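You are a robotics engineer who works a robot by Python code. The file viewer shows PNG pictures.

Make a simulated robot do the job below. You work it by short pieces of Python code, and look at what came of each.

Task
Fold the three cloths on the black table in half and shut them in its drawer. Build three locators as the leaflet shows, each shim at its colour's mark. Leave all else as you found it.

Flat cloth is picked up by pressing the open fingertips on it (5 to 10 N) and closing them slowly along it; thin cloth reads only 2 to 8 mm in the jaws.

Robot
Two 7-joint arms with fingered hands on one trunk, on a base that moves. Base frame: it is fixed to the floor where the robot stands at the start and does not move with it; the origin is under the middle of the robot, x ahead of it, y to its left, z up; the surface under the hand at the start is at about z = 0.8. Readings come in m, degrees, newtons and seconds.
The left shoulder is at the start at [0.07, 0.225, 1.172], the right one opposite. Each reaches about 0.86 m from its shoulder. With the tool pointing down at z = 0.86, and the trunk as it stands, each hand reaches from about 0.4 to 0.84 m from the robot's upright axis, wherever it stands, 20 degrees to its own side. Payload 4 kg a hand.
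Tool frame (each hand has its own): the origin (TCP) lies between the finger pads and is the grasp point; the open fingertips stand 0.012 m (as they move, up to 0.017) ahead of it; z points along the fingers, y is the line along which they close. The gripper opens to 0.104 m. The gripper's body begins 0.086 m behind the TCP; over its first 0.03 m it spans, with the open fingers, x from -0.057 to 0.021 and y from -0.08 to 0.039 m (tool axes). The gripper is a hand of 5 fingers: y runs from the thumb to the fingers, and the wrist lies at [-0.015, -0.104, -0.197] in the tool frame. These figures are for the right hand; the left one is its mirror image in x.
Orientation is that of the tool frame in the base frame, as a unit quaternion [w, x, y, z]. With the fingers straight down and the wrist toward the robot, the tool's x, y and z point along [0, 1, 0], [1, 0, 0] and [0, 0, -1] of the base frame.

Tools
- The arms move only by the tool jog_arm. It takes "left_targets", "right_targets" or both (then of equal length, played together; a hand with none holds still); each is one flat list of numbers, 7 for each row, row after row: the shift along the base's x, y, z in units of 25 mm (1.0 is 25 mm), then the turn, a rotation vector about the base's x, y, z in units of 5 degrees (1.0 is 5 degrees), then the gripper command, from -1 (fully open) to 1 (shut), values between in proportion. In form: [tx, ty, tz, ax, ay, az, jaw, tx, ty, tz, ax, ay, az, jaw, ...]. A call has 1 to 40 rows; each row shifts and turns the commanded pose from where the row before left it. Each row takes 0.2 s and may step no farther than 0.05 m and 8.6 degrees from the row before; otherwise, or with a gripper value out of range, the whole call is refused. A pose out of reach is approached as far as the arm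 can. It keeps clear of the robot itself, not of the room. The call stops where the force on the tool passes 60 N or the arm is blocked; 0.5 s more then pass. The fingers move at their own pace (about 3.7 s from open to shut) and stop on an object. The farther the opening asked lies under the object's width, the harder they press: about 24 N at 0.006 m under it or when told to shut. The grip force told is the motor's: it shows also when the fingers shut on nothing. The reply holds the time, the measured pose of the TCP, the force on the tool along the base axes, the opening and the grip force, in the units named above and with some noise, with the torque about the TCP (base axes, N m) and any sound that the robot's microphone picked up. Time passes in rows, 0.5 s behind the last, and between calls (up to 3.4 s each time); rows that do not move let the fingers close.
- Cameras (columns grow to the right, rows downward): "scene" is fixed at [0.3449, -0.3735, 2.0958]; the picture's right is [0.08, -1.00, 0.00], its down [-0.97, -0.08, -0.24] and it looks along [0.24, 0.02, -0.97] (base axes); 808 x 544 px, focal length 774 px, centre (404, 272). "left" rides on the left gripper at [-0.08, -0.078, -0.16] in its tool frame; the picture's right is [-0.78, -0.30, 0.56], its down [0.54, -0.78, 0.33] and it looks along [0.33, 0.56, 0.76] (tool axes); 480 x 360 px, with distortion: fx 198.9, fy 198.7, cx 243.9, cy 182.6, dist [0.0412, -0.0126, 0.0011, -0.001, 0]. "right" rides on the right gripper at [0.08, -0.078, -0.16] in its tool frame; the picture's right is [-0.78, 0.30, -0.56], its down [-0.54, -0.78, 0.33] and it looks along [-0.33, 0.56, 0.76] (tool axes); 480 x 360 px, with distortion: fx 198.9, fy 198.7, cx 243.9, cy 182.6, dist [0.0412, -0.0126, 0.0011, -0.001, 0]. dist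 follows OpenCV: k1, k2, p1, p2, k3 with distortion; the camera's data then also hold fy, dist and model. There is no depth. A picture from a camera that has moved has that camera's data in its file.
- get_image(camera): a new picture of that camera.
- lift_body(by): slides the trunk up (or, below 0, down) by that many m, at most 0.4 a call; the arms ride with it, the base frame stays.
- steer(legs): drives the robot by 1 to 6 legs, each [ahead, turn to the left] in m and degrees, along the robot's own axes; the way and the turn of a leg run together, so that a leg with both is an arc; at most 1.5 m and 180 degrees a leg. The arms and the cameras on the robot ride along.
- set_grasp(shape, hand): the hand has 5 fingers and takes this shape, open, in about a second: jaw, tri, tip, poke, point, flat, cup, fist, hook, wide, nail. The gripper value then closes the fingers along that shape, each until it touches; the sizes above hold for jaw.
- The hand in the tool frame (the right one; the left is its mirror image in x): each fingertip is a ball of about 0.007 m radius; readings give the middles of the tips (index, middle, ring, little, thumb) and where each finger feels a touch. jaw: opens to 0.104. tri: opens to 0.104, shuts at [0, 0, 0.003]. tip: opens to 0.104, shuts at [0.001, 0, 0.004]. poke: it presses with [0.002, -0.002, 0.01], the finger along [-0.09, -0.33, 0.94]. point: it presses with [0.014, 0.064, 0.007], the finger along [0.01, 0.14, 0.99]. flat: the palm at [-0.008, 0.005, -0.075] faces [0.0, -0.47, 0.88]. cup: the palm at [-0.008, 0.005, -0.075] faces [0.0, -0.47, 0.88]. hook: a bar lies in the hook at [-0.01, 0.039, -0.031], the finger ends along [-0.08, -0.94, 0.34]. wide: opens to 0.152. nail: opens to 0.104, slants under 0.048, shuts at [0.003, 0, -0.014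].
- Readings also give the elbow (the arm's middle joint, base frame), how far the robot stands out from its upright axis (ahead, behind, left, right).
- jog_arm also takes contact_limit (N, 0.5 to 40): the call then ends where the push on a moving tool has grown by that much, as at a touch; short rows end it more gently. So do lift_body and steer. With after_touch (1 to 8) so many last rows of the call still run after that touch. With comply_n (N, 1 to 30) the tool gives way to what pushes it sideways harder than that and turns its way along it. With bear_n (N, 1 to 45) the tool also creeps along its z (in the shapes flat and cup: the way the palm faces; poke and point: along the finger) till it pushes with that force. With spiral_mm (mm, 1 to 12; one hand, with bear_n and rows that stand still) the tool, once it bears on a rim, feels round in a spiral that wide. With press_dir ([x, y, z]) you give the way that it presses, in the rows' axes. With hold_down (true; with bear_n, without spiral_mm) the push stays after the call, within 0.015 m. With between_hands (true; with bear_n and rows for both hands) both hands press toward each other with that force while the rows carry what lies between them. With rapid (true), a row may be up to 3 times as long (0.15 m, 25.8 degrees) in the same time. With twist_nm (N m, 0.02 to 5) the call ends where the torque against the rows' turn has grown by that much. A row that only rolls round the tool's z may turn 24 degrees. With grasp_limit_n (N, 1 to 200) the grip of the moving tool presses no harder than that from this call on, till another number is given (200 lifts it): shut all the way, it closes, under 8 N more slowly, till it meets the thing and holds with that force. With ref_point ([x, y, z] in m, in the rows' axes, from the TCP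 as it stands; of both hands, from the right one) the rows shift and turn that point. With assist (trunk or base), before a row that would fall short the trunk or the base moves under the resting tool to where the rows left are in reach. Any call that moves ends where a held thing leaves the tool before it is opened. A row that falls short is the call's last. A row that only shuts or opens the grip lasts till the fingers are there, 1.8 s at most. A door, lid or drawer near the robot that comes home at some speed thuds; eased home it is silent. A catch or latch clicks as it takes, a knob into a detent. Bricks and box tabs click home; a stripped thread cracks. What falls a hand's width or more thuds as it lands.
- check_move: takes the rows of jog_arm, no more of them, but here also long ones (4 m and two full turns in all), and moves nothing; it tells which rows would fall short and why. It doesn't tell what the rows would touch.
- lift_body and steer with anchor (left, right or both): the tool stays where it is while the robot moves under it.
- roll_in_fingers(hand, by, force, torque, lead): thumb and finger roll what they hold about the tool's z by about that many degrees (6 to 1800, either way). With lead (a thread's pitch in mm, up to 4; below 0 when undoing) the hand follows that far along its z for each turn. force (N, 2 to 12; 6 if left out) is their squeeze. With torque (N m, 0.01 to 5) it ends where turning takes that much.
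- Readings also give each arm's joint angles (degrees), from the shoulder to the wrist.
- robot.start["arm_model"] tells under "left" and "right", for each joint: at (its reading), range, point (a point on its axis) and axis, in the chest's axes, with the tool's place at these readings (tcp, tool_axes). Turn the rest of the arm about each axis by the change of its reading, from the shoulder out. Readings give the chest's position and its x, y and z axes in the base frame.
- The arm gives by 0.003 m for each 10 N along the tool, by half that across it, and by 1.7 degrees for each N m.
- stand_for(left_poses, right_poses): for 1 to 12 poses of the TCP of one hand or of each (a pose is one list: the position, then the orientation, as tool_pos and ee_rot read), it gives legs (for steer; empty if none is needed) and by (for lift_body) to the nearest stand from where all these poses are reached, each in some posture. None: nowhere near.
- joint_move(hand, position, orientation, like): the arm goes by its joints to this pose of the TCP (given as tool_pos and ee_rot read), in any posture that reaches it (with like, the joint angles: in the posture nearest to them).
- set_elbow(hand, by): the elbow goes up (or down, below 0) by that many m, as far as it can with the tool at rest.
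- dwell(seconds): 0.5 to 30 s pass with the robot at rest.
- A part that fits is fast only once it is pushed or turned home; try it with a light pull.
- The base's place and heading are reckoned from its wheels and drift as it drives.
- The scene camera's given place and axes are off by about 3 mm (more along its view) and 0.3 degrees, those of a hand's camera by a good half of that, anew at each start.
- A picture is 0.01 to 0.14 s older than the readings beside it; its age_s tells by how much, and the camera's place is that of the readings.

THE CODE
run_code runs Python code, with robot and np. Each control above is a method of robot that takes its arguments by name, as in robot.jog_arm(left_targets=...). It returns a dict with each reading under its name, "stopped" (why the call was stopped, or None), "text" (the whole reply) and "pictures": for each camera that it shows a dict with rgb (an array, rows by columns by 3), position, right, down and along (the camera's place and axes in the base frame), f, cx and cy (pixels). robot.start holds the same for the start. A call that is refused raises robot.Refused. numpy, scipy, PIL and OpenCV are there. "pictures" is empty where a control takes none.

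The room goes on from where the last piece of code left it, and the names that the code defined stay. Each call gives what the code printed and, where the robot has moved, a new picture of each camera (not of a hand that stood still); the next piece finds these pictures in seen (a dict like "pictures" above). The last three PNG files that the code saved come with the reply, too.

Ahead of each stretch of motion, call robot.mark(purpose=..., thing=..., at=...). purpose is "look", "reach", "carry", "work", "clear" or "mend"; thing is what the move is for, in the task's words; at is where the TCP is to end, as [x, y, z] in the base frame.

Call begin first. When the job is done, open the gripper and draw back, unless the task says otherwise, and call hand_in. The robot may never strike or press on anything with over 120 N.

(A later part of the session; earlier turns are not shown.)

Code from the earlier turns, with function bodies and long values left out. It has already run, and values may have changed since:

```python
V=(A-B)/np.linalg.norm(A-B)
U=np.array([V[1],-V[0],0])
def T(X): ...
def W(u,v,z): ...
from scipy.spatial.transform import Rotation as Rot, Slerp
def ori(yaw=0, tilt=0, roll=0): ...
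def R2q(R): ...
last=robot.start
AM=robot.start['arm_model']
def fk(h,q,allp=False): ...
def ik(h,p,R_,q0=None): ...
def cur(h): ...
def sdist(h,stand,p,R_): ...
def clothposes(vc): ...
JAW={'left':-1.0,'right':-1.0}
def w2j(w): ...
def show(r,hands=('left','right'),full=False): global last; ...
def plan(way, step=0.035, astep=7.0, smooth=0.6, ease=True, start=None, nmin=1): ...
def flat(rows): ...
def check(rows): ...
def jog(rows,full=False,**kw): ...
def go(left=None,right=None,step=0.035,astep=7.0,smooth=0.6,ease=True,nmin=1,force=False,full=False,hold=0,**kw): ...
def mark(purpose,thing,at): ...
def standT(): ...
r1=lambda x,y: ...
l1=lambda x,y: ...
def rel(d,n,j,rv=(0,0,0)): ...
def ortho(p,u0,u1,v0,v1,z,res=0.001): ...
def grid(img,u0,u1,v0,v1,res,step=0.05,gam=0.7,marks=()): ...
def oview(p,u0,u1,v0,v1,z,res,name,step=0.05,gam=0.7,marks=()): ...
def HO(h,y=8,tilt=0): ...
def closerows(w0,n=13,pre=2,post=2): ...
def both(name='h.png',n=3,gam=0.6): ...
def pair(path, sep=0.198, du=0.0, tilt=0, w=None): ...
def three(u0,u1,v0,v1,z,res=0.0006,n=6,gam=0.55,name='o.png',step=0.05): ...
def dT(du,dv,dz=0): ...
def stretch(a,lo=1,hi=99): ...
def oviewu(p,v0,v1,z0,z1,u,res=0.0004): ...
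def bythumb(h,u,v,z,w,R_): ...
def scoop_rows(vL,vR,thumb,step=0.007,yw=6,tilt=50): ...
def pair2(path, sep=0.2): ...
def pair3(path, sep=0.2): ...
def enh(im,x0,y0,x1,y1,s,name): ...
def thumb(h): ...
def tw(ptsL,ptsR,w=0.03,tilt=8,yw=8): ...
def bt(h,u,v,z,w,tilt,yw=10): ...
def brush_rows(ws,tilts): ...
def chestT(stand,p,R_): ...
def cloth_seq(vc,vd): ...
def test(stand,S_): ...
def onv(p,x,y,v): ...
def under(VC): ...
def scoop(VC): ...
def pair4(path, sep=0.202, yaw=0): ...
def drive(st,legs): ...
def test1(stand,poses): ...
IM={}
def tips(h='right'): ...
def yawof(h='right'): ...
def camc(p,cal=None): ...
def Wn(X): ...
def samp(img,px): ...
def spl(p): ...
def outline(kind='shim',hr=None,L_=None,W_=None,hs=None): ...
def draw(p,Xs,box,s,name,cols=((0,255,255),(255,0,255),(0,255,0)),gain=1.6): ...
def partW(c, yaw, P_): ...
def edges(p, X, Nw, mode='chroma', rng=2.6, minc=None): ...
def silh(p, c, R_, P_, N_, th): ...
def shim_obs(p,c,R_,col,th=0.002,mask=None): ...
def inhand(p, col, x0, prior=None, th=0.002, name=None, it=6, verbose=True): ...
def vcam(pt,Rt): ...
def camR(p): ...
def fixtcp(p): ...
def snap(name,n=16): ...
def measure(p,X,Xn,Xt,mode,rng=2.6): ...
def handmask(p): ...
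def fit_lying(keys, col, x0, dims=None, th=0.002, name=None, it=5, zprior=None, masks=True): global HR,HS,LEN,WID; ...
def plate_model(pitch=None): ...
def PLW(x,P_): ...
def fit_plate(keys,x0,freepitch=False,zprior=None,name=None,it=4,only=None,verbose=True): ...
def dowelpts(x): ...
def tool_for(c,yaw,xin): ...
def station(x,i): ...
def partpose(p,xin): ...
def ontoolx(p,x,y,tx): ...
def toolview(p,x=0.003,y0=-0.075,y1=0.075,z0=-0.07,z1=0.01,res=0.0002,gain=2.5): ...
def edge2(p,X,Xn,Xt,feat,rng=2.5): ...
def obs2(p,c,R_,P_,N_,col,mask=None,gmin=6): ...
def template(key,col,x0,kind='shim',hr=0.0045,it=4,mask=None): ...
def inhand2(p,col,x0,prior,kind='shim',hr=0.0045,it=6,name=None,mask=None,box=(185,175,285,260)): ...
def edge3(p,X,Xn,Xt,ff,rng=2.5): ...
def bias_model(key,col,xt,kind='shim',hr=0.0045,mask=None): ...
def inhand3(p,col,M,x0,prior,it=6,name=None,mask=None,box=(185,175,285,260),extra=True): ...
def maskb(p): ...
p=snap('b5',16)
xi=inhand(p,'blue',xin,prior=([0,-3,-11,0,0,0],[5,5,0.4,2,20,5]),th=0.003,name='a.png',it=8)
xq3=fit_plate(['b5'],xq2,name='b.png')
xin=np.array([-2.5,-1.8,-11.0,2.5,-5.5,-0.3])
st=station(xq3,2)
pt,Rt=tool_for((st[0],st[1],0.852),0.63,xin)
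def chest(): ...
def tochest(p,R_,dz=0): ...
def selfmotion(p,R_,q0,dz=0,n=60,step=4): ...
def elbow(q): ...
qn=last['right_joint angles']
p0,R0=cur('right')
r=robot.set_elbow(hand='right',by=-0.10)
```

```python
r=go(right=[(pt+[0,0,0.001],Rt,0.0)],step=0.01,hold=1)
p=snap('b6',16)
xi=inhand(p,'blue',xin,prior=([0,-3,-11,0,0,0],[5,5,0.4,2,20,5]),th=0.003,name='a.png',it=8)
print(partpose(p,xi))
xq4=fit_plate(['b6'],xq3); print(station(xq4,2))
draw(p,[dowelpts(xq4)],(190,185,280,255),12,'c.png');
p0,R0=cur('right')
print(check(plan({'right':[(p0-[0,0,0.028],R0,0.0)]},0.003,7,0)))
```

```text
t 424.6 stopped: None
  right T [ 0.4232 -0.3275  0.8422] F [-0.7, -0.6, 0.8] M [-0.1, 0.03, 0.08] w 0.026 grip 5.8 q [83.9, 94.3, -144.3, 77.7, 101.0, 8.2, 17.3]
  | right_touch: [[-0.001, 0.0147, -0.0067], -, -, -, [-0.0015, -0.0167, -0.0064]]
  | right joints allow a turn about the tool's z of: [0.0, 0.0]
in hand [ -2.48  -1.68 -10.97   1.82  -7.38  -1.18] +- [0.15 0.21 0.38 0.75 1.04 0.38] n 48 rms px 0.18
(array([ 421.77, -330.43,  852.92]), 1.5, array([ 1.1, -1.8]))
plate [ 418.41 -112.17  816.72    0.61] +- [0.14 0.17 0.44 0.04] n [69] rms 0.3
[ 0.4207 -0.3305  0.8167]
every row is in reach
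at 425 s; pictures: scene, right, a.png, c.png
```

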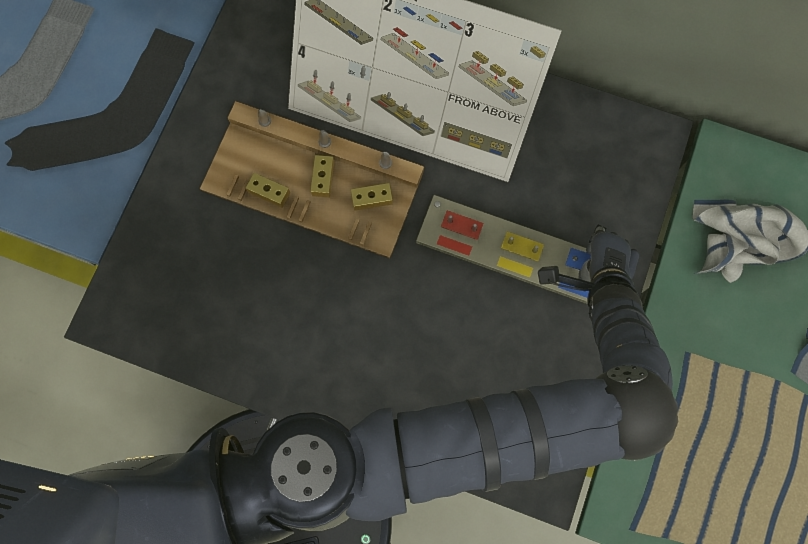

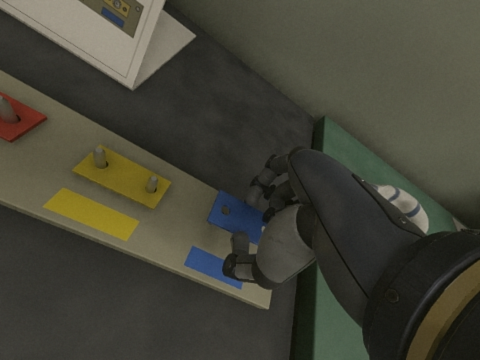

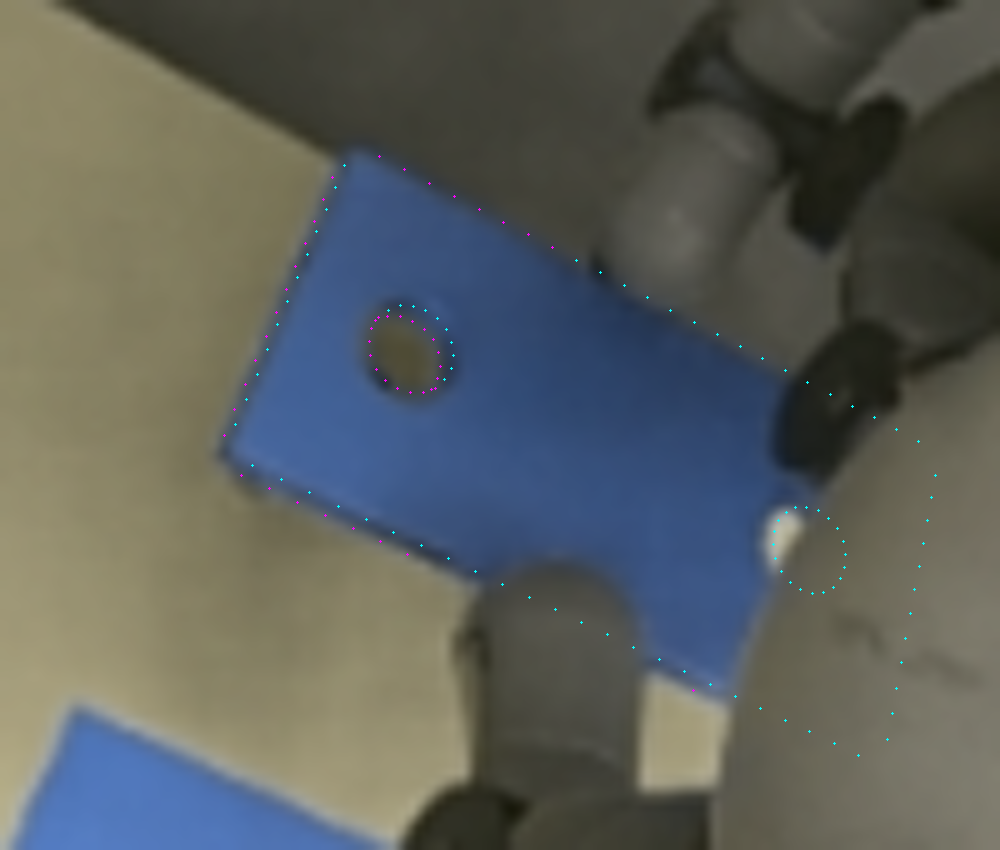

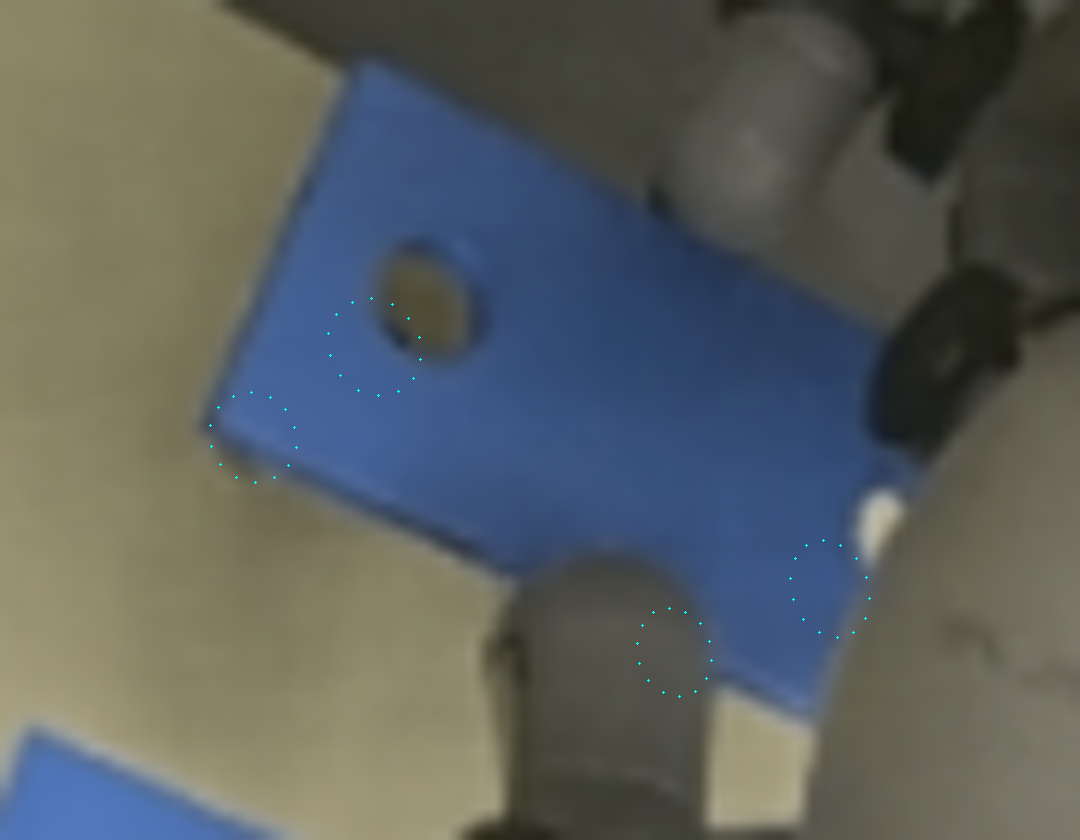

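```python
xi_b=np.array([-2.5,-1.75,-11.0,2.0,-6.3,-0.9])
pt,Rt=tool_for((0.4205,-0.3303,0.8475),0.62,xi_b)
print(T(pt),T(p['tcp'][0]),T(p0))
r=go(right=[(pt,Rt,0.0)],step=0.003,hold=1,contact_limit=6)
p=snap('b7',16)
xi=inhand(p,'blue',xin,prior=([0,-3,-11,0,0,0],[5,5,0.4,2,20,5]),th=0.003,name='a.png',it=8)
print(partpose(p,xi))
xq4=fit_plate(['b7'],xq3); print(station(xq4,2))
draw(p,[dowelpts(xq4)],(190,185,280,255),12,'c.png');
p0,R0=cur('right')
print(check(plan({'right':[(p0-[0,0,0.023],R0,0.0)]},0.003,7,0)))
```

```text
[ 0.4226 -0.3266  0.8369] [ 0.424  -0.3269  0.8423] [ 0.4232 -0.3275  0.8422]
t 425.8 stopped: None
  right T [ 0.4223 -0.3267  0.837 ] F [-1.5, 1.7, 1.4] M [-0.34, -0.04, -0.06] w 0.026 grip 4.7 q [83.5, 92.9, -145.6, 76.8, 100.0, 8.9, 20.6]
  | right_touch: [[-0.0008, 0.0149, -0.0064], -, -, -, [-0.0021, -0.0173, -0.007]]
  | right joints allow a turn about the tool's z of: [0.0, 0.0]
in hand [ -2.54  -1.84 -10.82   5.34  -8.56  -0.28] +- [0.16 0.22 0.44 0.66 0.93 0.37] n 49 rms px 0.24
(array([ 420.7 , -329.73,  847.61]), 0.14, array([-3.2, -2.6]))
plate [ 418.16 -112.19  816.86    0.62] +- [0.14 0.16 0.43 0.04] n [68] rms 0.29
[ 0.4205 -0.3305  0.8169]
every row is in reach
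at 426 s; pictures: scene, right, a.png, c.png
```

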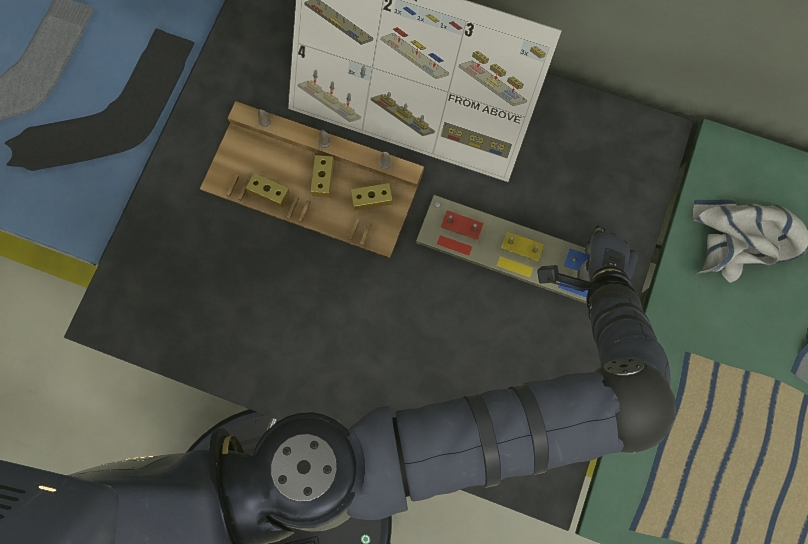

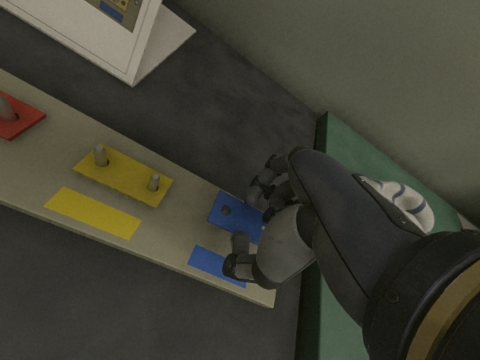

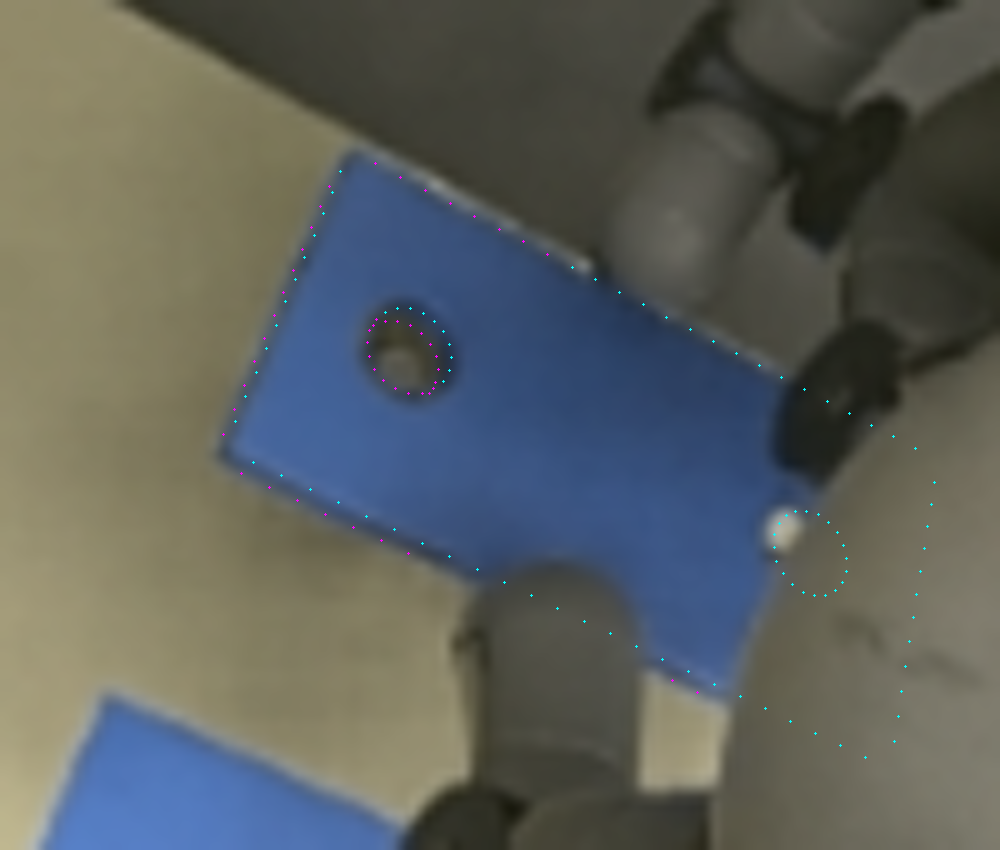

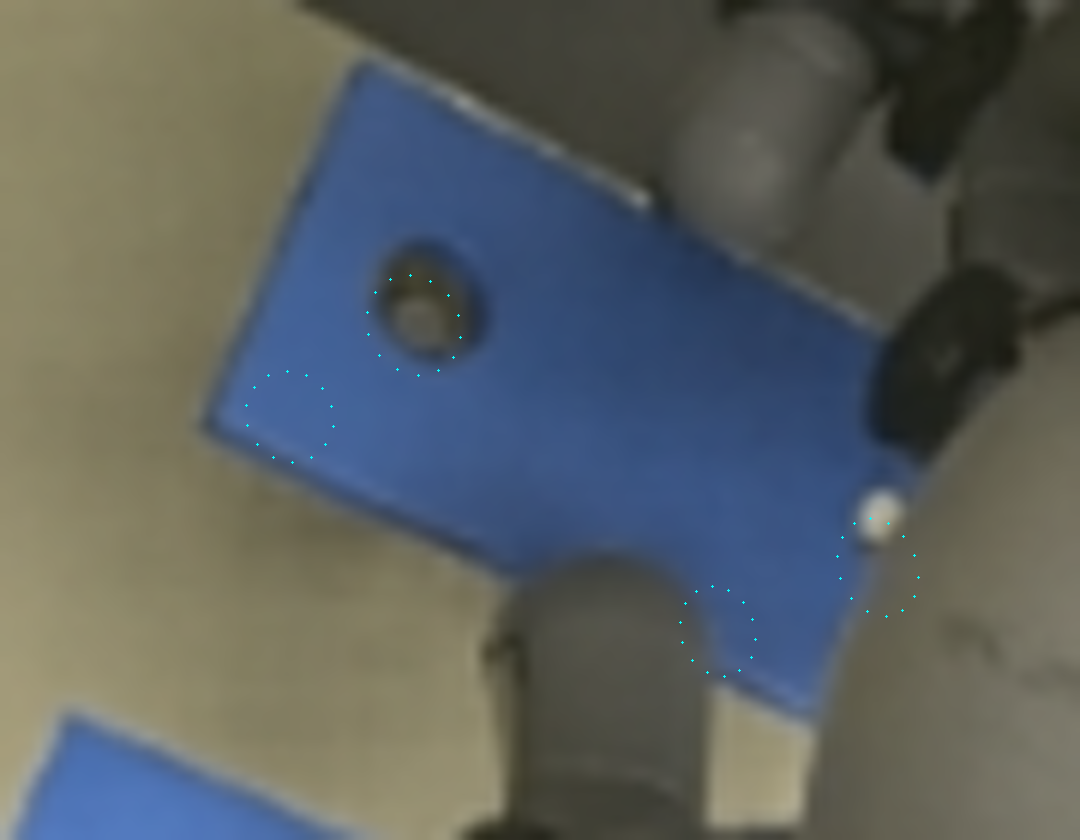

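```python
tgt=p0+dT(-0.0001,-0.0005,-0.017)
mark('carry','blue shim',tgt)
r=go(right=[(p0+dT(-0.0001,-0.0005,-0.003),R0,0.0),(tgt,R0,0.0)],step=0.003,smooth=0,contact_limit=6)
p=snap('b8',8)
xi=inhand(p,'blue',xin,prior=([0,-3,-11,0,0,0],[5,5,0.4,2,20,5]),th=0.003,name='a.png',it=8)
print(partpose(p,xi))
```

```text
t 427.8 stopped: None
  right T [ 0.4221 -0.3275  0.8198] F [-1.5, 0.7, 0.4] M [-0.32, -0.17, -0.03] w 0.026 grip 4.9 q [78.6, 87.9, -147.8, 73.8, 99.9, 14.6, 26.7]
  | right_touch: [[-0.0003, 0.0152, -0.0076], -, -, -, [-0.002, -0.0168, -0.0068]]
  | right joints allow a turn about the tool's z of: [0.0, 0.0]
in hand [ -2.29  -2.12 -11.48   4.21  -7.31  -1.03] +- [0.24 0.33 0.74 0.84 1.28 0.5 ] n 43 rms px 0.34
(array([ 420.32, -330.36,  831.02]), 0.88, array([-2. , -1.4]))
at 428 s; pictures: scene, right, a.png
```

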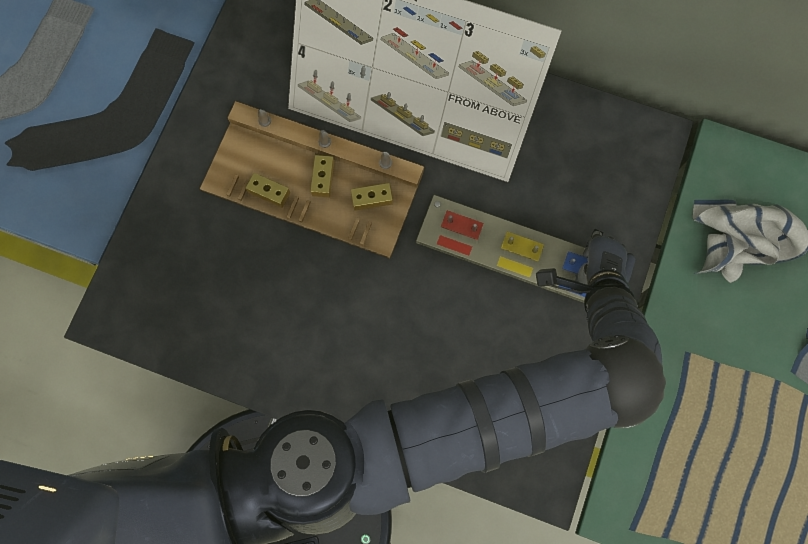

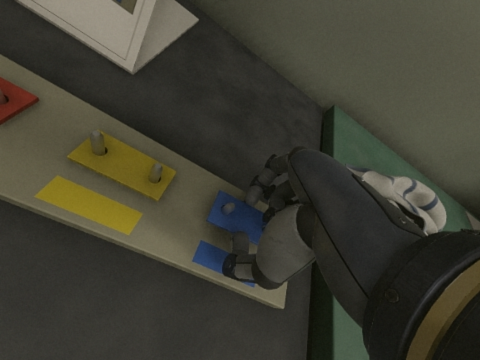

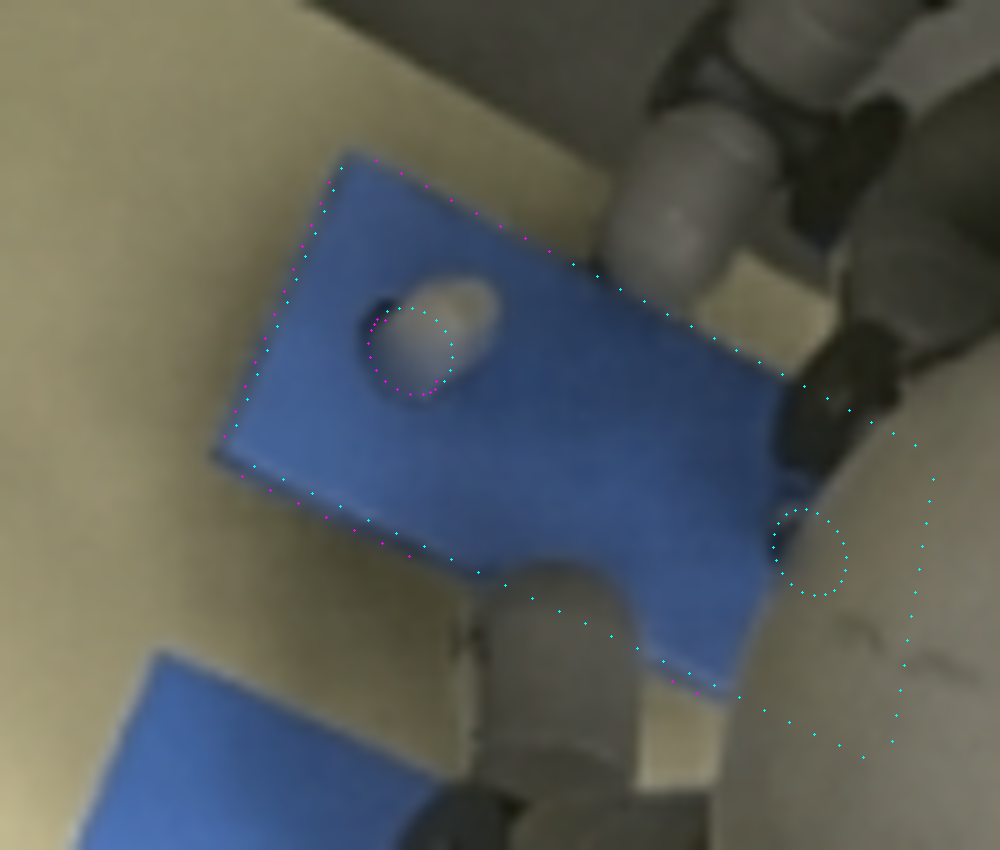

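```python
p0,R0=cur('right')
r=jog({'right':rel([0,0,-0.003],1,1.0)},contact_limit=6)
mark('clear','blue shim',p0+[0,0,0.06])
r=jog({'right':[[0]*6+[w2j(0.044)]]*2})
p=snap('b9',4); enh(p,170,165,300,275,8,'a.png')
```

```text
t 428.4 stopped: None
  right T [ 0.4222 -0.3273  0.8173] F [-1.2, 0.2, 2.1] M [-0.13, 0.1, 0.12] w 0.026 grip 4.6 q [77.6, 87.1, -147.8, 73.3, 100.0, 15.4, 27.5]
  | right_touch: [[-0.0023, 0.0154, -0.0072], -, -, -, [-0.0017, -0.0171, -0.0068]]
  | right joints allow a turn about the tool's z of: [0.0, 0.0]
t 430.1 stopped: None
  right T [ 0.4223 -0.3271  0.8168] F [0.2, -0.4, 2.9] M [-0.03, 0.3, 0.13] w 0.0437 grip 0.0 q [77.2, 86.9, -147.8, 72.9, 97.7, 15.6, 30.4]
  | left_mean force: [-1.31, -0.91, -0.31]
  | right_mean force: [-0.13, -0.15, 2.62]
  | right joints allow a turn about the tool's z of: [0.0, 0.0]
at 430 s; pictures: scene, right, a.png
```

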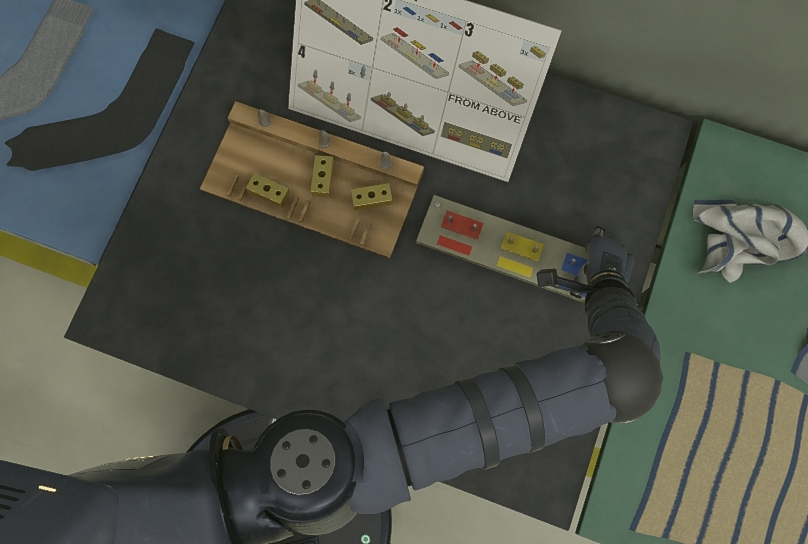

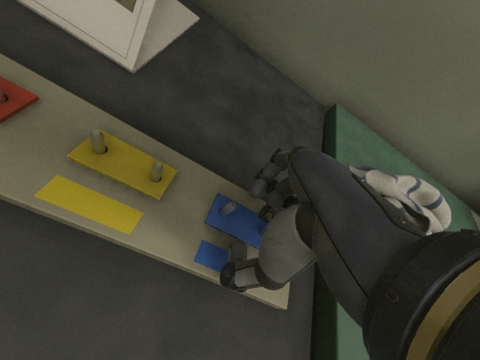

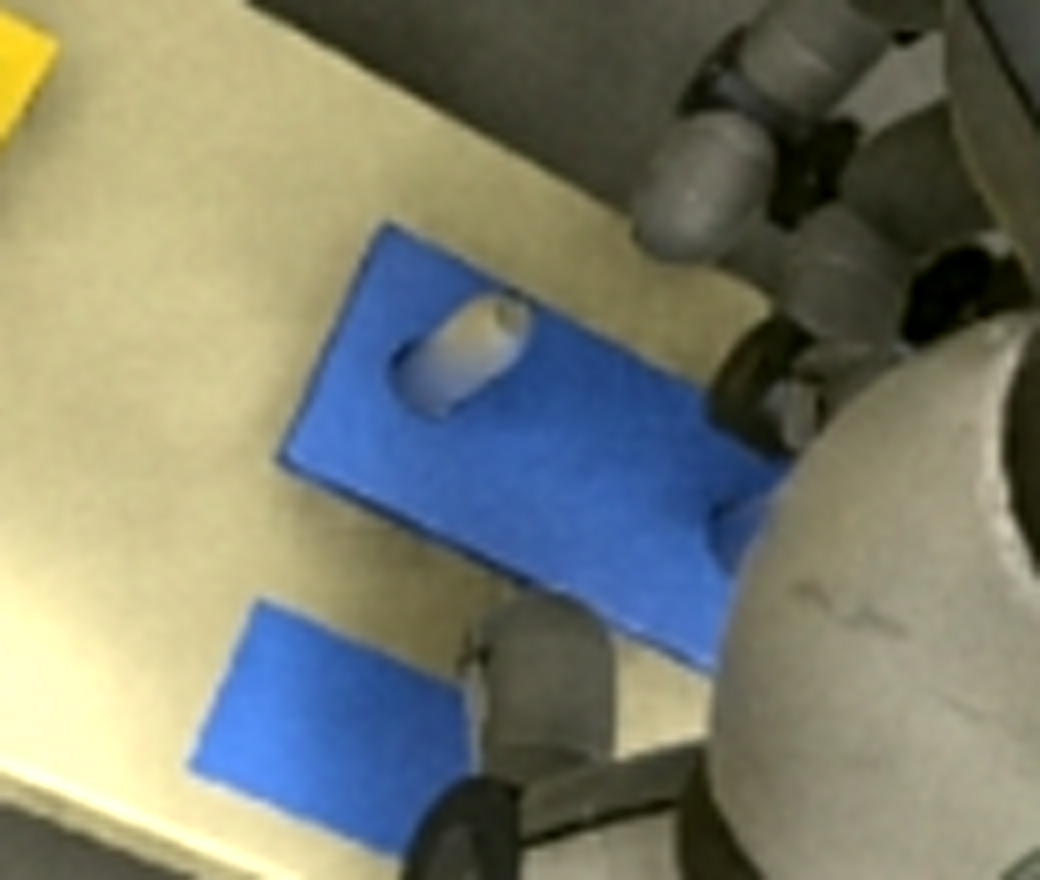

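```python
RNG=np.array(AM['right']['range'])
def jac(q):
    m=AM['right']; Rm=np.eye(3); t=np.zeros(3); P_=[];A=[]
    for i in range(7):
        p=np.array(m['point'][i]); a=np.array(m['axis'][i]); a=a/np.linalg.norm(a)
        P_.append(Rm@p+t); A.append(Rm@a)
        Ri=Rot.from_rotvec(a*np.radians(q[i]-m['at'][i])).as_matrix()
        t=t+Rm@(p-Ri@p); Rm=Rm@Ri
    pos=Rm@np.array(m['tcp'])+t; R_=Rm@np.array(m['tool_axes']).T
    return pos,R_,np.stack([np.r_[np.cross(a,pos-p),a*0.3] for p,a in zip(P_,A)],1)
def simpath(q,poses,ch=None,n=25):
    c,Rc=ch or chest(); q=np.array(q,float); out=[]
    a,b,_=jac(q); pa,Ra=a,Rot.from_matrix(b)
    for p,R_ in poses:
        pb,Rb=Rc.inv().apply(np.array(p)-c),Rc.inv()*R_; sl=Slerp([0,1],Rot.concatenate([Ra,Rb])); smin=9; mm=999
        for s in np.linspace(0,1,n+1)[1:]:
            pt_,Rt_=pa+(pb-pa)*s,sl(s).as_matrix()
            for k in range(3):
                a,b,J=jac(q); e=np.r_[pt_-a,Rot.from_matrix(Rt_@b.T).as_rotvec()*0.3]
                q=q+np.degrees(J.T@np.linalg.solve(J@J.T+1e-5*np.eye(6),e))
            smin=min(smin,np.linalg.svd(J)[1][-1]); mm=min(mm,np.min(np.r_[q-RNG[:,0],RNG[:,1]-q]))
        out.append((q.copy(),smin,mm,np.linalg.norm(e))); pa,Ra=pb,Rb
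    return out
def pr(out):
    for q,s,m,e in out: print('  ',q.round(0),'smin %.3f margin %.0f err %.4f'%(s,m,e),elbow(q).round(2))
pr(simpath([35.3,49.2,-71.6,104,11.3,-79.6,101.7],[(W(0.35,0.08,0.875),ori(-4)),(W(0.39,-0.12,0.90),ori(0,2,-5.5)),(W(0.4239,-0.3269,0.8942),IM['b5']['tcp'][1])]))
print('A selfmotion')
pc,Rc=tochest(W(0.36,0.227,0.82),ori(-5)); q,e1,e2=ik('right',pc,Rc,[45,25,-66,70,12,-78,96])
for q in selfmotion(W(0.36,0.227,0.82),ori(-5),q)[::5]: print('  ',q.round(0),elbow(q).round(3))
print('C selfmotion')
pc,Rc=tochest(W(0.412,0.054,0.82),ori(30)); q,e1,e2=ik('right',pc,Rc,[35,50,-70,100,12,-60,80])
for q in selfmotion(W(0.412,0.054,0.82),ori(30),q)[::5]: print('  ',q.round(0),elbow(q).round(3))
```

```text
[ 37.  56. -69. 112.  17. -81.  99.] smin 0.146 margin 32 err 0.0000 [ 0.22 -0.23  1.15]
   [ 30.  88. -71. 115.  19. -54.  96.] smin 0.095 margin 28 err 0.0000 [ 0.17 -0.34  1.28]
   [  58.  101. -111.   85.  -19.   -1.  135.] smin 0.023 margin 30 err 0.0000 [ 0.11 -0.37  1.32]
A selfmotion
   [  87.   14. -145.   83.   51.  -56.  139.] [0.272 0.044 1.271]
   [  80.   21. -132.   83.   44.  -63.  132.] [0.279 0.007 1.241]
   [  73.   26. -119.   83.   37.  -69.  124.] [ 0.277 -0.024  1.207]
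   [  64.   29. -105.   83.   30.  -74.  116.] [ 0.267 -0.048  1.172]
   [ 55.  30. -91.  83.  23. -78. 109.] [ 0.25  -0.065  1.137]
   [ 46.  29. -77.  83.  16. -81. 101.] [ 0.227 -0.076  1.103]
   [ 38.  27. -64.  83.   8. -82.  92.] [ 0.199 -0.08   1.071]
   [ 30.  22. -50.  83.  -0. -83.  83.] [ 0.166 -0.075  1.042]
   [ 24.  16. -38.  83.  -9. -82.  74.] [ 0.128 -0.063  1.018]
   [ 19.   8. -26.  83. -18. -80.  65.] [ 0.089 -0.041  1.001]
   [ 15.  -1. -15.  83. -27. -76.  55.] [ 0.049 -0.011  0.993]
   [ 14. -10.  -3.  83. -35. -71.  46.] [0.014 0.026 0.995]
   [ 14. -20.   8.  83. -43. -65.  37.] [-0.015  0.067  1.008]
C selfmotion
   [  88.   52. -146.   93.    5.  -28.  119.] [ 0.282 -0.17   1.28 ]
   [  81.   57. -135.   93.   11.  -29.  106.] [ 0.272 -0.194  1.262]
   [  73.   60. -122.   93.   15.  -31.   95.] [ 0.26  -0.214  1.242]
   [  63.   62. -108.   93.   19.  -32.   85.] [ 0.247 -0.229  1.223]
   [ 53.  63. -94.  93.  22. -34.  76.] [ 0.234 -0.241  1.204]
   [ 42.  63. -80.  93.  24. -36.  68.] [ 0.22  -0.25   1.184]
   [ 31.  62. -65.  93.  26. -38.  60.] [ 0.204 -0.256  1.162]
   [ 21.  58. -51.  93.  27. -41.  51.] [ 0.184 -0.259  1.137]
   [ 13.  53. -37.  93.  28. -44.  41.] [ 0.161 -0.256  1.108]
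   [  6.  46. -24.  93.  27. -48.  31.] [ 0.133 -0.245  1.075]
   [  3.  37. -11.  93.  26. -53.  19.] [ 0.102 -0.222  1.042]
   [  1.  27.  -0.  93.  23. -57.   7.] [ 0.072 -0.186  1.012]
   [  2.  16.  10.  93.  19. -61.  -5.] [ 0.047 -0.139  0.991]
   [  5.   6.  20.  93.  15. -65. -17.] [ 0.029 -0.085  0.981]
   [ 10.  -3.  31.  93.  10. -67. -29.] [ 0.021 -0.028  0.983]
   [ 16. -12.  42.  93.   4. -68. -41.] [0.021 0.026 0.996]
   [ 23. -18.  54.  93.  -1. -69. -52.] [0.03  0.074 1.018]
at 430 s; pictures: none, as the robot has not moved
```

```python
ST=[(0.4188,-0.1113),(0.4198,-0.2210),(0.4205,-0.3305)]
def seq(order,pinR):
    S=[];lab=[]
    BL={'A':(0.36,0.227,-5),'B':(0.416,0.149,-75),'C':(0.412,0.054,30.6)}
    for b,i in order:
        u,v,y=BL[b]
        S+=[(W(u,v,0.88),ori(y)),(W(u,v,0.82),ori(y)),(W(u-0.01,v,0.9),ori(y)),(W(*ST[i],0.9),ori(0.6)),(W(*ST[i],0.832),ori(0.6)),(W(*ST[i],0.9),ori(0.6))]
        lab+=['',b,'','','st%d'%i,'']
    for v,i in ((0.053,2),(0.169,1),(0.283,0)):
        S+=[(W(0.45,v,0.92),pinR),(W(0.476,v,0.845),pinR),(W(0.476,v,0.92),pinR),(W(*ST[i],0.93),pinR),(W(*ST[i],0.855),pinR),(W(*ST[i],0.93),pinR)]
        lab+=['','pin','','','pst%d'%i,'']
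    return S,lab
for q0 in ([21,58,-51,93,27,-41,51],[6,46,-24,93,27,-48,31],[3,37,-11,93,26,-53,19]):
    S,lab=seq([('C',2),('B',1),('A',0)],ori(10,20))
    out=simpath(q0,S[1:2]+S[2:],n=12); print(q0)
    sm=9;mm=999
    for o,l in zip(out,lab[1:]):
        sm=min(sm,o[1]);mm=min(mm,o[2])
        if l: print('  ',l,o[0].round(0),'smin %.3f margin %.0f err %.4f'%(sm,mm,o[3]),elbow(o[0]).round(2)); sm=9;mm=999
```

```text
[21, 58, -51, 93, 27, -41, 51]
   C [ 22.  59. -51.  93.  28. -41.  50.] smin 0.085 margin 51 err 0.0000 [ 0.18 -0.26  1.14]
   st2 [  50.   91. -112.   78.  -35.   -8.  154.] smin 0.014 margin 18 err 0.0000 [ 0.15 -0.35  1.29]
   B [  44.   14.  -45.   51.   11. -106.  130.] smin 0.014 margin -1 err 0.0000 [ 0.2  -0.    1.08]
   st1 [ -3.  88. -49.  92.  11. -24. 104.] smin 0.041 margin -5 err 0.0000 [ 0.16 -0.34  1.28]
   A [ 31.  23. -51.  83.   0. -83.  84.] smin 0.041 margin 23 err 0.0000 [ 0.17 -0.08  1.04]
   st0 [ -4.  73. -32.  99.  20. -44.  82.] smin 0.070 margin 19 err 0.0000 [ 0.15 -0.33  1.2 ]
   pin [ 12.  48. -37.  91. -11. -48.  80.] smin 0.070 margin 34 err 0.0000 [ 0.15 -0.24  1.09]
   pst2 [-23.  92. -54.  80. -71. -41. 188.] smin 0.050 margin -21 err 0.0000 [ 0.16 -0.35  1.3 ]
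   pin [ 23.  31. -39.  82. -16. -55.  73.] smin 0.053 margin -21 err 0.0000 [ 0.16 -0.14  1.05]
   pst1 [-77.  91.  10.  95. -48. -40. 157.] smin 0.031 margin -38 err 0.0000 [ 0.16 -0.34  1.29]
   pin [-108.  160.   58.   64.   17.  -57.  121.] smin 0.033 margin -42 err 0.0000 [0.27 0.01 1.2 ]
   pst0 [-100.  102.   37.  104.  -28.  -51.  142.] smin 0.072 margin -41 err 0.0000 [ 0.21 -0.3   1.28]
[6, 46, -24, 93, 27, -48, 31]
   C [  7.  47. -24.  93.  28. -48.  30.] smin 0.102 margin 51 err 0.0000 [ 0.13 -0.25  1.08]
   st2 [-50.  66.  19.  78.  60. -20.  26.] smin 0.044 margin 3 err 0.0000 [ 0.06 -0.38  1.21]
   B [  40.    9.  -31.   51.   -5. -106.  123.] smin 0.045 margin -1 err 0.0000 [0.17 0.01 1.07]
   st1 [-37.  81.  -9.  92.  20. -26.  88.] smin 0.023 margin -6 err 0.0000 [ 0.13 -0.36  1.25]
   A [-98. 160.  46.  83.  45. -62. 133.] smin 0.019 margin -32 err 0.0000 [0.28 0.01 1.25]
   st0 [-86. 110.  26.  99.   9. -36. 127.] smin 0.059 margin -31 err 0.0000 [ 0.24 -0.27  1.3 ]
   pin [-97. 132.  37.  91.  -4. -55. 142.] smin 0.058 margin -31 err 0.0000 [ 0.29 -0.15  1.26]
   pst2 [-53.  54.  27.  80. -26.   4.  94.] smin 0.049 margin -30 err 0.0000 [ 0.   -0.38  1.18]
   pin [-97. 150.  36.  82.  12. -57. 140.] smin 0.047 margin -31 err 0.0000 [ 0.29 -0.04  1.25]
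   pst1 [-51.  61.  14.  95. -28. -18. 104.] smin 0.047 margin -30 err 0.0000 [ 0.04 -0.38  1.19]
   pin [-100.  167.   40.   64.   27.  -53.  133.] smin 0.039 margin -34 err 0.0000 [0.26 0.05 1.23]
   pst0 [-26.  70. -17. 104. -23. -38. 107.] smin 0.028 margin -33 err 0.0000 [ 0.11 -0.35  1.19]
[3, 37, -11, 93, 26, -53, 19]
   C [  3.  37. -11.  93.  26. -53.  18.] smin 0.112 margin 51 err 0.0000 [ 0.1  -0.22  1.04]
   st2 [-34.  48.  32.  78.  56. -38.   4.] smin 0.072 margin 24 err 0.0000 [ 0.02 -0.35  1.12]
   B [  37.    2.  -13.   51.  -24. -104.  115.] smin 0.073 margin 1 err 0.0000 [0.15 0.04 1.05]
   st1 [-30.  50.  19.  92.  35. -43.  33.] smin 0.087 margin -3 err 0.0000 [ 0.03 -0.34  1.12]
   A [ 21.  12. -32.  83. -13. -81.  70.] smin 0.094 margin 24 err 0.0000 [ 0.11 -0.05  1.01]
   st0 [-17.  47.   4.  99.  20. -54.  47.] smin 0.112 margin 20 err 0.0000 [ 0.06 -0.3   1.09]
   pin [  3.  32. -12.  91. -11. -45.  55.] smin 0.112 margin 34 err 0.0000 [ 0.09 -0.2   1.03]
   pst2 [-55.  56.  25.  80.  24.   4.  48.] smin 0.078 margin -9 err 0.0000 [ 0.01 -0.38  1.19]
   pin [ 16.  21. -22.  82. -20. -51.  58.] smin 0.078 margin -9 err 0.0000 [ 0.11 -0.11  1.01]
   pst1 [-43.  48.  22.  95.  10. -15.  52.] smin 0.091 margin 9 err 0.0000 [-0.01 -0.36  1.14]
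   pin [ 30.   9. -30.  64. -28. -52.  65.] smin 0.091 margin 9 err 0.0000 [ 0.14 -0.01  1.03]
   pst0 [-30.  46.   8. 104.  -5. -32.  62.] smin 0.105 margin 28 err 0.0000 [ 0.02 -0.33  1.1 ]
at 430 s; pictures: none, as the robot has not moved
```

```python
p0,R0=cur('right'); qn=last['right_joint angles']
for zl,ze in ((0.89,0.92),(0.92,0.92)):
    qa=simpath(qn,[(W(0.41,-0.31,zl),ori(0))])[0][0]
    pc,Rc=tochest(W(0.40,0.054,ze),ori(30.6)); qb,e1,e2=ik('right',pc,Rc,[0,45,-11,100,26,-60,19])
    print(qa.round(0),qb.round(0),e1,e2,elbow(qb))
    c,Rch=chest()
    for s in np.linspace(0,1,11):
        a,b,P_=fk('right',qa+(qb-qa)*s,True); print('  ',T(c+Rch.apply(a)).round(3),'z axis',np.round([Rch.apply(b[:,2])@U,Rch.apply(b[:,2])@V,b[2,2]],2),'elbow',T(c+Rch.apply(P_[3])).round(2))
```

```text
[ 30. 101. -87.  92. 183.  11. -65.] [  3.  45.  -8. 109.  31. -67.  24.] 8.343951895542663e-05 2.008883823032735e-05 [ 0.1219 -0.2485  1.0703]
   [ 0.41 -0.31  0.89] z axis [-0.  0. -1.] elbow [ 0.13 -0.36  1.34]
   [ 0.413 -0.196  0.881] z axis [-0.03  0.17 -0.99] elbow [ 0.15 -0.35  1.32]
   [ 0.394 -0.098  0.882] z axis [-0.12  0.28 -0.95] elbow [ 0.16 -0.34  1.29]
   [ 0.364 -0.022  0.886] z axis [-0.22  0.33 -0.92] elbow [ 0.17 -0.33  1.26]
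   [0.334 0.031 0.892] z axis [-0.3   0.31 -0.9 ] elbow [ 0.18 -0.32  1.23]
   [0.313 0.067 0.896] z axis [-0.33  0.26 -0.91] elbow [ 0.18 -0.31  1.2 ]
   [0.306 0.089 0.898] z axis [-0.31  0.2  -0.93] elbow [ 0.17 -0.3   1.17]
   [0.315 0.099 0.899] z axis [-0.26  0.14 -0.96] elbow [ 0.17 -0.29  1.15]
   [0.337 0.099 0.903] z axis [-0.17  0.09 -0.98] elbow [ 0.15 -0.27  1.12]
   [0.367 0.085 0.91 ] z axis [-0.08  0.05 -1.  ] elbow [ 0.14 -0.26  1.09]
   [0.4   0.054 0.92 ] z axis [-0. -0. -1.] elbow [ 0.12 -0.25  1.07]
[ 17. 106. -75.  95. 180.  10. -58.] [  3.  45.  -8. 109.  31. -67.  24.] 8.343951895542663e-05 2.008883823032735e-05 [ 0.1219 -0.2485  1.0703]
   [ 0.41 -0.31  0.92] z axis [-0.  0. -1.] elbow [ 0.13 -0.35  1.37]
   [ 0.406 -0.202  0.902] z axis [-0.05  0.17 -0.98] elbow [ 0.15 -0.35  1.34]
   [ 0.384 -0.111  0.895] z axis [-0.15  0.27 -0.95] elbow [ 0.16 -0.35  1.31]
   [ 0.354 -0.04   0.895] z axis [-0.25  0.31 -0.92] elbow [ 0.16 -0.34  1.28]
   [0.328 0.011 0.896] z axis [-0.32  0.3  -0.9 ] elbow [ 0.17 -0.33  1.24]
   [0.31  0.046 0.897] z axis [-0.34  0.25 -0.91] elbow [ 0.17 -0.32  1.21]
   [0.306 0.068 0.897] z axis [-0.32  0.19 -0.93] elbow [ 0.17 -0.31  1.18]
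   [0.316 0.081 0.898] z axis [-0.26  0.13 -0.96] elbow [ 0.16 -0.3   1.15]
   [0.338 0.085 0.902] z axis [-0.18  0.08 -0.98] elbow [ 0.15 -0.28  1.12]
   [0.368 0.077 0.909] z axis [-0.08  0.04 -1.  ] elbow [ 0.14 -0.27  1.09]
   [0.4   0.054 0.92 ] z axis [-0. -0. -1.] elbow [ 0.12 -0.25  1.07]
at 430 s; pictures: none, as the robot has not moved
```

```python
c,Rch=chest()
res=[]
for du,dv in ((0,0),(-0.03,0),(0,0.04),(-0.03,0.04)):
  for tilt in (-10,0,10):
    for roll in (-15,-5,5,15):
        o=simpath(qn,[(p0+[0,0,0.025],R0),(W(0.422+du,-0.327+dv,0.89),ori(0,tilt,roll))],n=8)
        qa=o[-1][0]; P=[T(c+Rch.apply(fk('right',qa+(qb-qa)*s)[0])) for s in np.linspace(0,1,11)]; P=np.array(P)
        res.append((min(o[0][1],o[1][1]),du,dv,tilt,roll,qa.round(0),P[:,2].min().round(3),P[:,0].max().round(3),P[:,0].min().round(3),P[:,1].max().round(3),round(o[1][2])))
for x in sorted(res,key=lambda x:-x[0])[:14]: print(round(x[0],3),*x[1:])
```

```text
0.014 0 0 10 -15 [  52.   99. -108.   96.  171.   32.  -67.] 0.89 0.447 0.324 0.139 -7
0.014 0 0 10 15 [  79.  103. -135.   82.   74.   14.   44.] 0.887 0.463 0.4 0.103 5
0.014 -0.03 0 0 -15 [ 30. 101. -87.  99. 192.  29. -82.] 0.886 0.42 0.308 0.125 -28
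0.014 -0.03 0 10 -15 [  51.  102. -111.  102.  166.   35.  -63.] 0.89 0.42 0.315 0.139 -2
0.014 -0.03 0 10 -5 [  56.  104. -115.   98.  153.   25.  -45.] 0.89 0.412 0.325 0.122 7
0.014 -0.03 0 10 15 [  79.  107. -135.   87.   79.   14.   36.] 0.89 0.446 0.392 0.102 5
0.014 0 0.04 0 -15 [ 35.  96. -85.  98. 202.  35. -94.] 0.89 0.456 0.321 0.147 -38
0.014 0 0.04 10 -15 [  53.   97. -107.  101.  177.   38.  -73.] 0.89 0.449 0.318 0.157 -13
0.014 0 0.04 10 -5 [  55.   99. -110.   98.  168.   27.  -58.] 0.89 0.438 0.32 0.139 -4
0.014 0 0.04 10 15 [  84.  103. -136.   88.  105.   11.   12.] 0.89 0.443 0.386 0.115 5
0.014 -0.03 0.04 -10 -15 [  10.   99.  -60.   99.  221.   36. -106.] 0.89 0.44 0.317 0.126 -57
0.014 -0.03 0.04 0 -15 [ 35.  99. -88. 104. 196.  37. -86.] 0.89 0.426 0.309 0.146 -32
0.014 -0.03 0.04 10 -15 [  53.   99. -109.  106.  172.   41.  -69.] 0.89 0.422 0.307 0.157 -8
0.014 -0.03 0.04 10 -5 [  55.  102. -112.  103.  163.   30.  -54.] 0.89 0.412 0.312 0.14 1
at 430 s; pictures: none, as the robot has not moved
```

```python
way=[(p0+[0,0,0.025],R0,0.044),(W(0.385,-0.32,0.895),ori(0,8,12),0.044)]
o=simpath(qn,[w[:2] for w in way],n=12); pr(o)
pe,Re=W(0.405,0.054,0.90),ori(30.6)
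pc,Rc=tochest(pe,Re); qb,e1,e2=ik('right',pc,Rc,[0,40,-5,100,26,-60,15]); print(qb.round(0),elbow(qb))
qa=o[-1][0]; print(np.array([T(c+Rch.apply(fk('right',qa+(qb-qa)*s)[0])) for s in np.linspace(0,1,11)]).round(3))
r=go(right=way,step=0.02,smooth=0.4)
```

```text
[  82.   94. -143.   77.   94.    8.   26.] smin 0.014 margin -0 err 0.0000 [ 0.14 -0.36  1.29]
   [  82.  111. -133.   91.   95.    6.   14.] smin 0.012 margin 5 err 0.0000 [ 0.05 -0.39  1.31]
[  3.  39.  -5. 106.  29. -66.  18.] [ 0.1068 -0.2301  1.049 ]
[[ 0.385 -0.32   0.895]
 [ 0.42  -0.254  0.911]
 [ 0.44  -0.18   0.916]
 [ 0.445 -0.105  0.916]
 [ 0.439 -0.034  0.914]
 [ 0.428  0.028  0.913]
 [ 0.417  0.077  0.915]
 [ 0.409  0.108  0.919]
 [ 0.407  0.116  0.921]
 [ 0.408  0.099  0.915]
 [ 0.405  0.054  0.9  ]]
t 432.0 stopped: None
  right T [ 0.3841 -0.3205  0.8958] F [0.4, 0.8, 0.8] M [-0.16, 0.22, 0.01] w 0.0437 grip 0.1 q [65.9, 106.0, -124.8, 91.2, 99.7, 14.0, 16.6]
  | right joints allow a turn about the tool's z of: [0.0, 0.0]
at 432 s; pictures: scene, right
```

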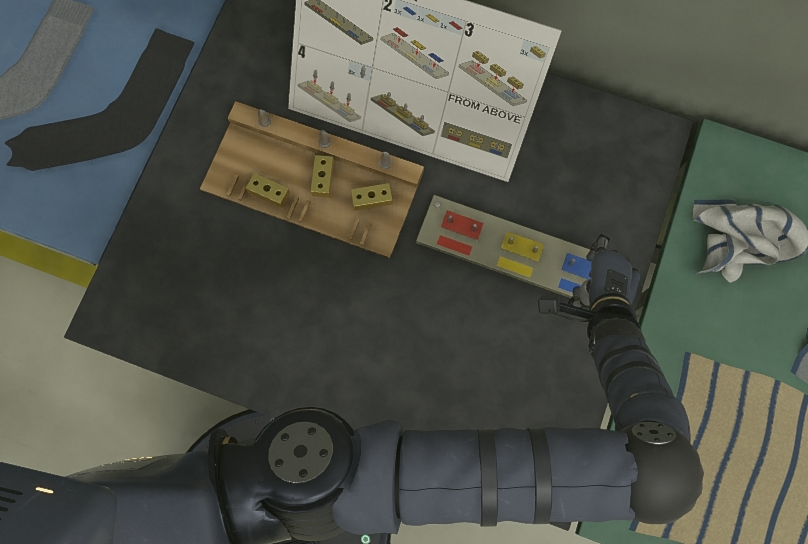

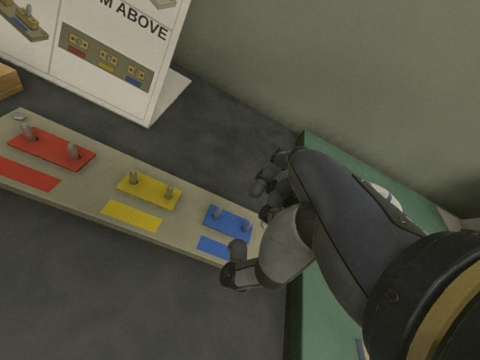

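```python
p=snap('s_all',8); enh(p,0,90,280,280,5,'a.png')
qa=np.array(last['right_joint angles'])
P=np.array([T(c+Rch.apply(fk('right',qa+(qb-qa)*s)[0])) for s in np.linspace(0,1,11)]); print(P.round(3))
if P[:,2].min()>0.885 and P[:,0].max()<0.46:
    mark('reach','block',W(0.412,0.054,0.823))
    r=robot.joint_move(hand='right',position=[float(x) for x in pe],orientation=[float(x) for x in R2q(Re)],like=[float(x) for x in qb]); show(r,('right',))
    r=robot.set_grasp(shape='tri',hand='right'); show(r,('right',)); JAW['right']=-1.0
    print(last['right_fingertips'],last['right_elbow'])
    p=snap('c1',12)
    oview(camc(p),0.35,0.48,-0.02,0.20,0.83,0.0002,'b.png',0.01);
```

```text
[[ 0.385 -0.32   0.892]
 [ 0.408 -0.235  0.889]
 [ 0.415 -0.153  0.883]
 [ 0.411 -0.077  0.879]
 [ 0.402 -0.011  0.878]
 [ 0.392  0.045  0.881]
 [ 0.386  0.087  0.888]
 [ 0.386  0.112  0.898]
 [ 0.392  0.117  0.905]
 [ 0.401  0.098  0.907]
 [ 0.405  0.054  0.9  ]]
at 432 s; pictures: a.png
```

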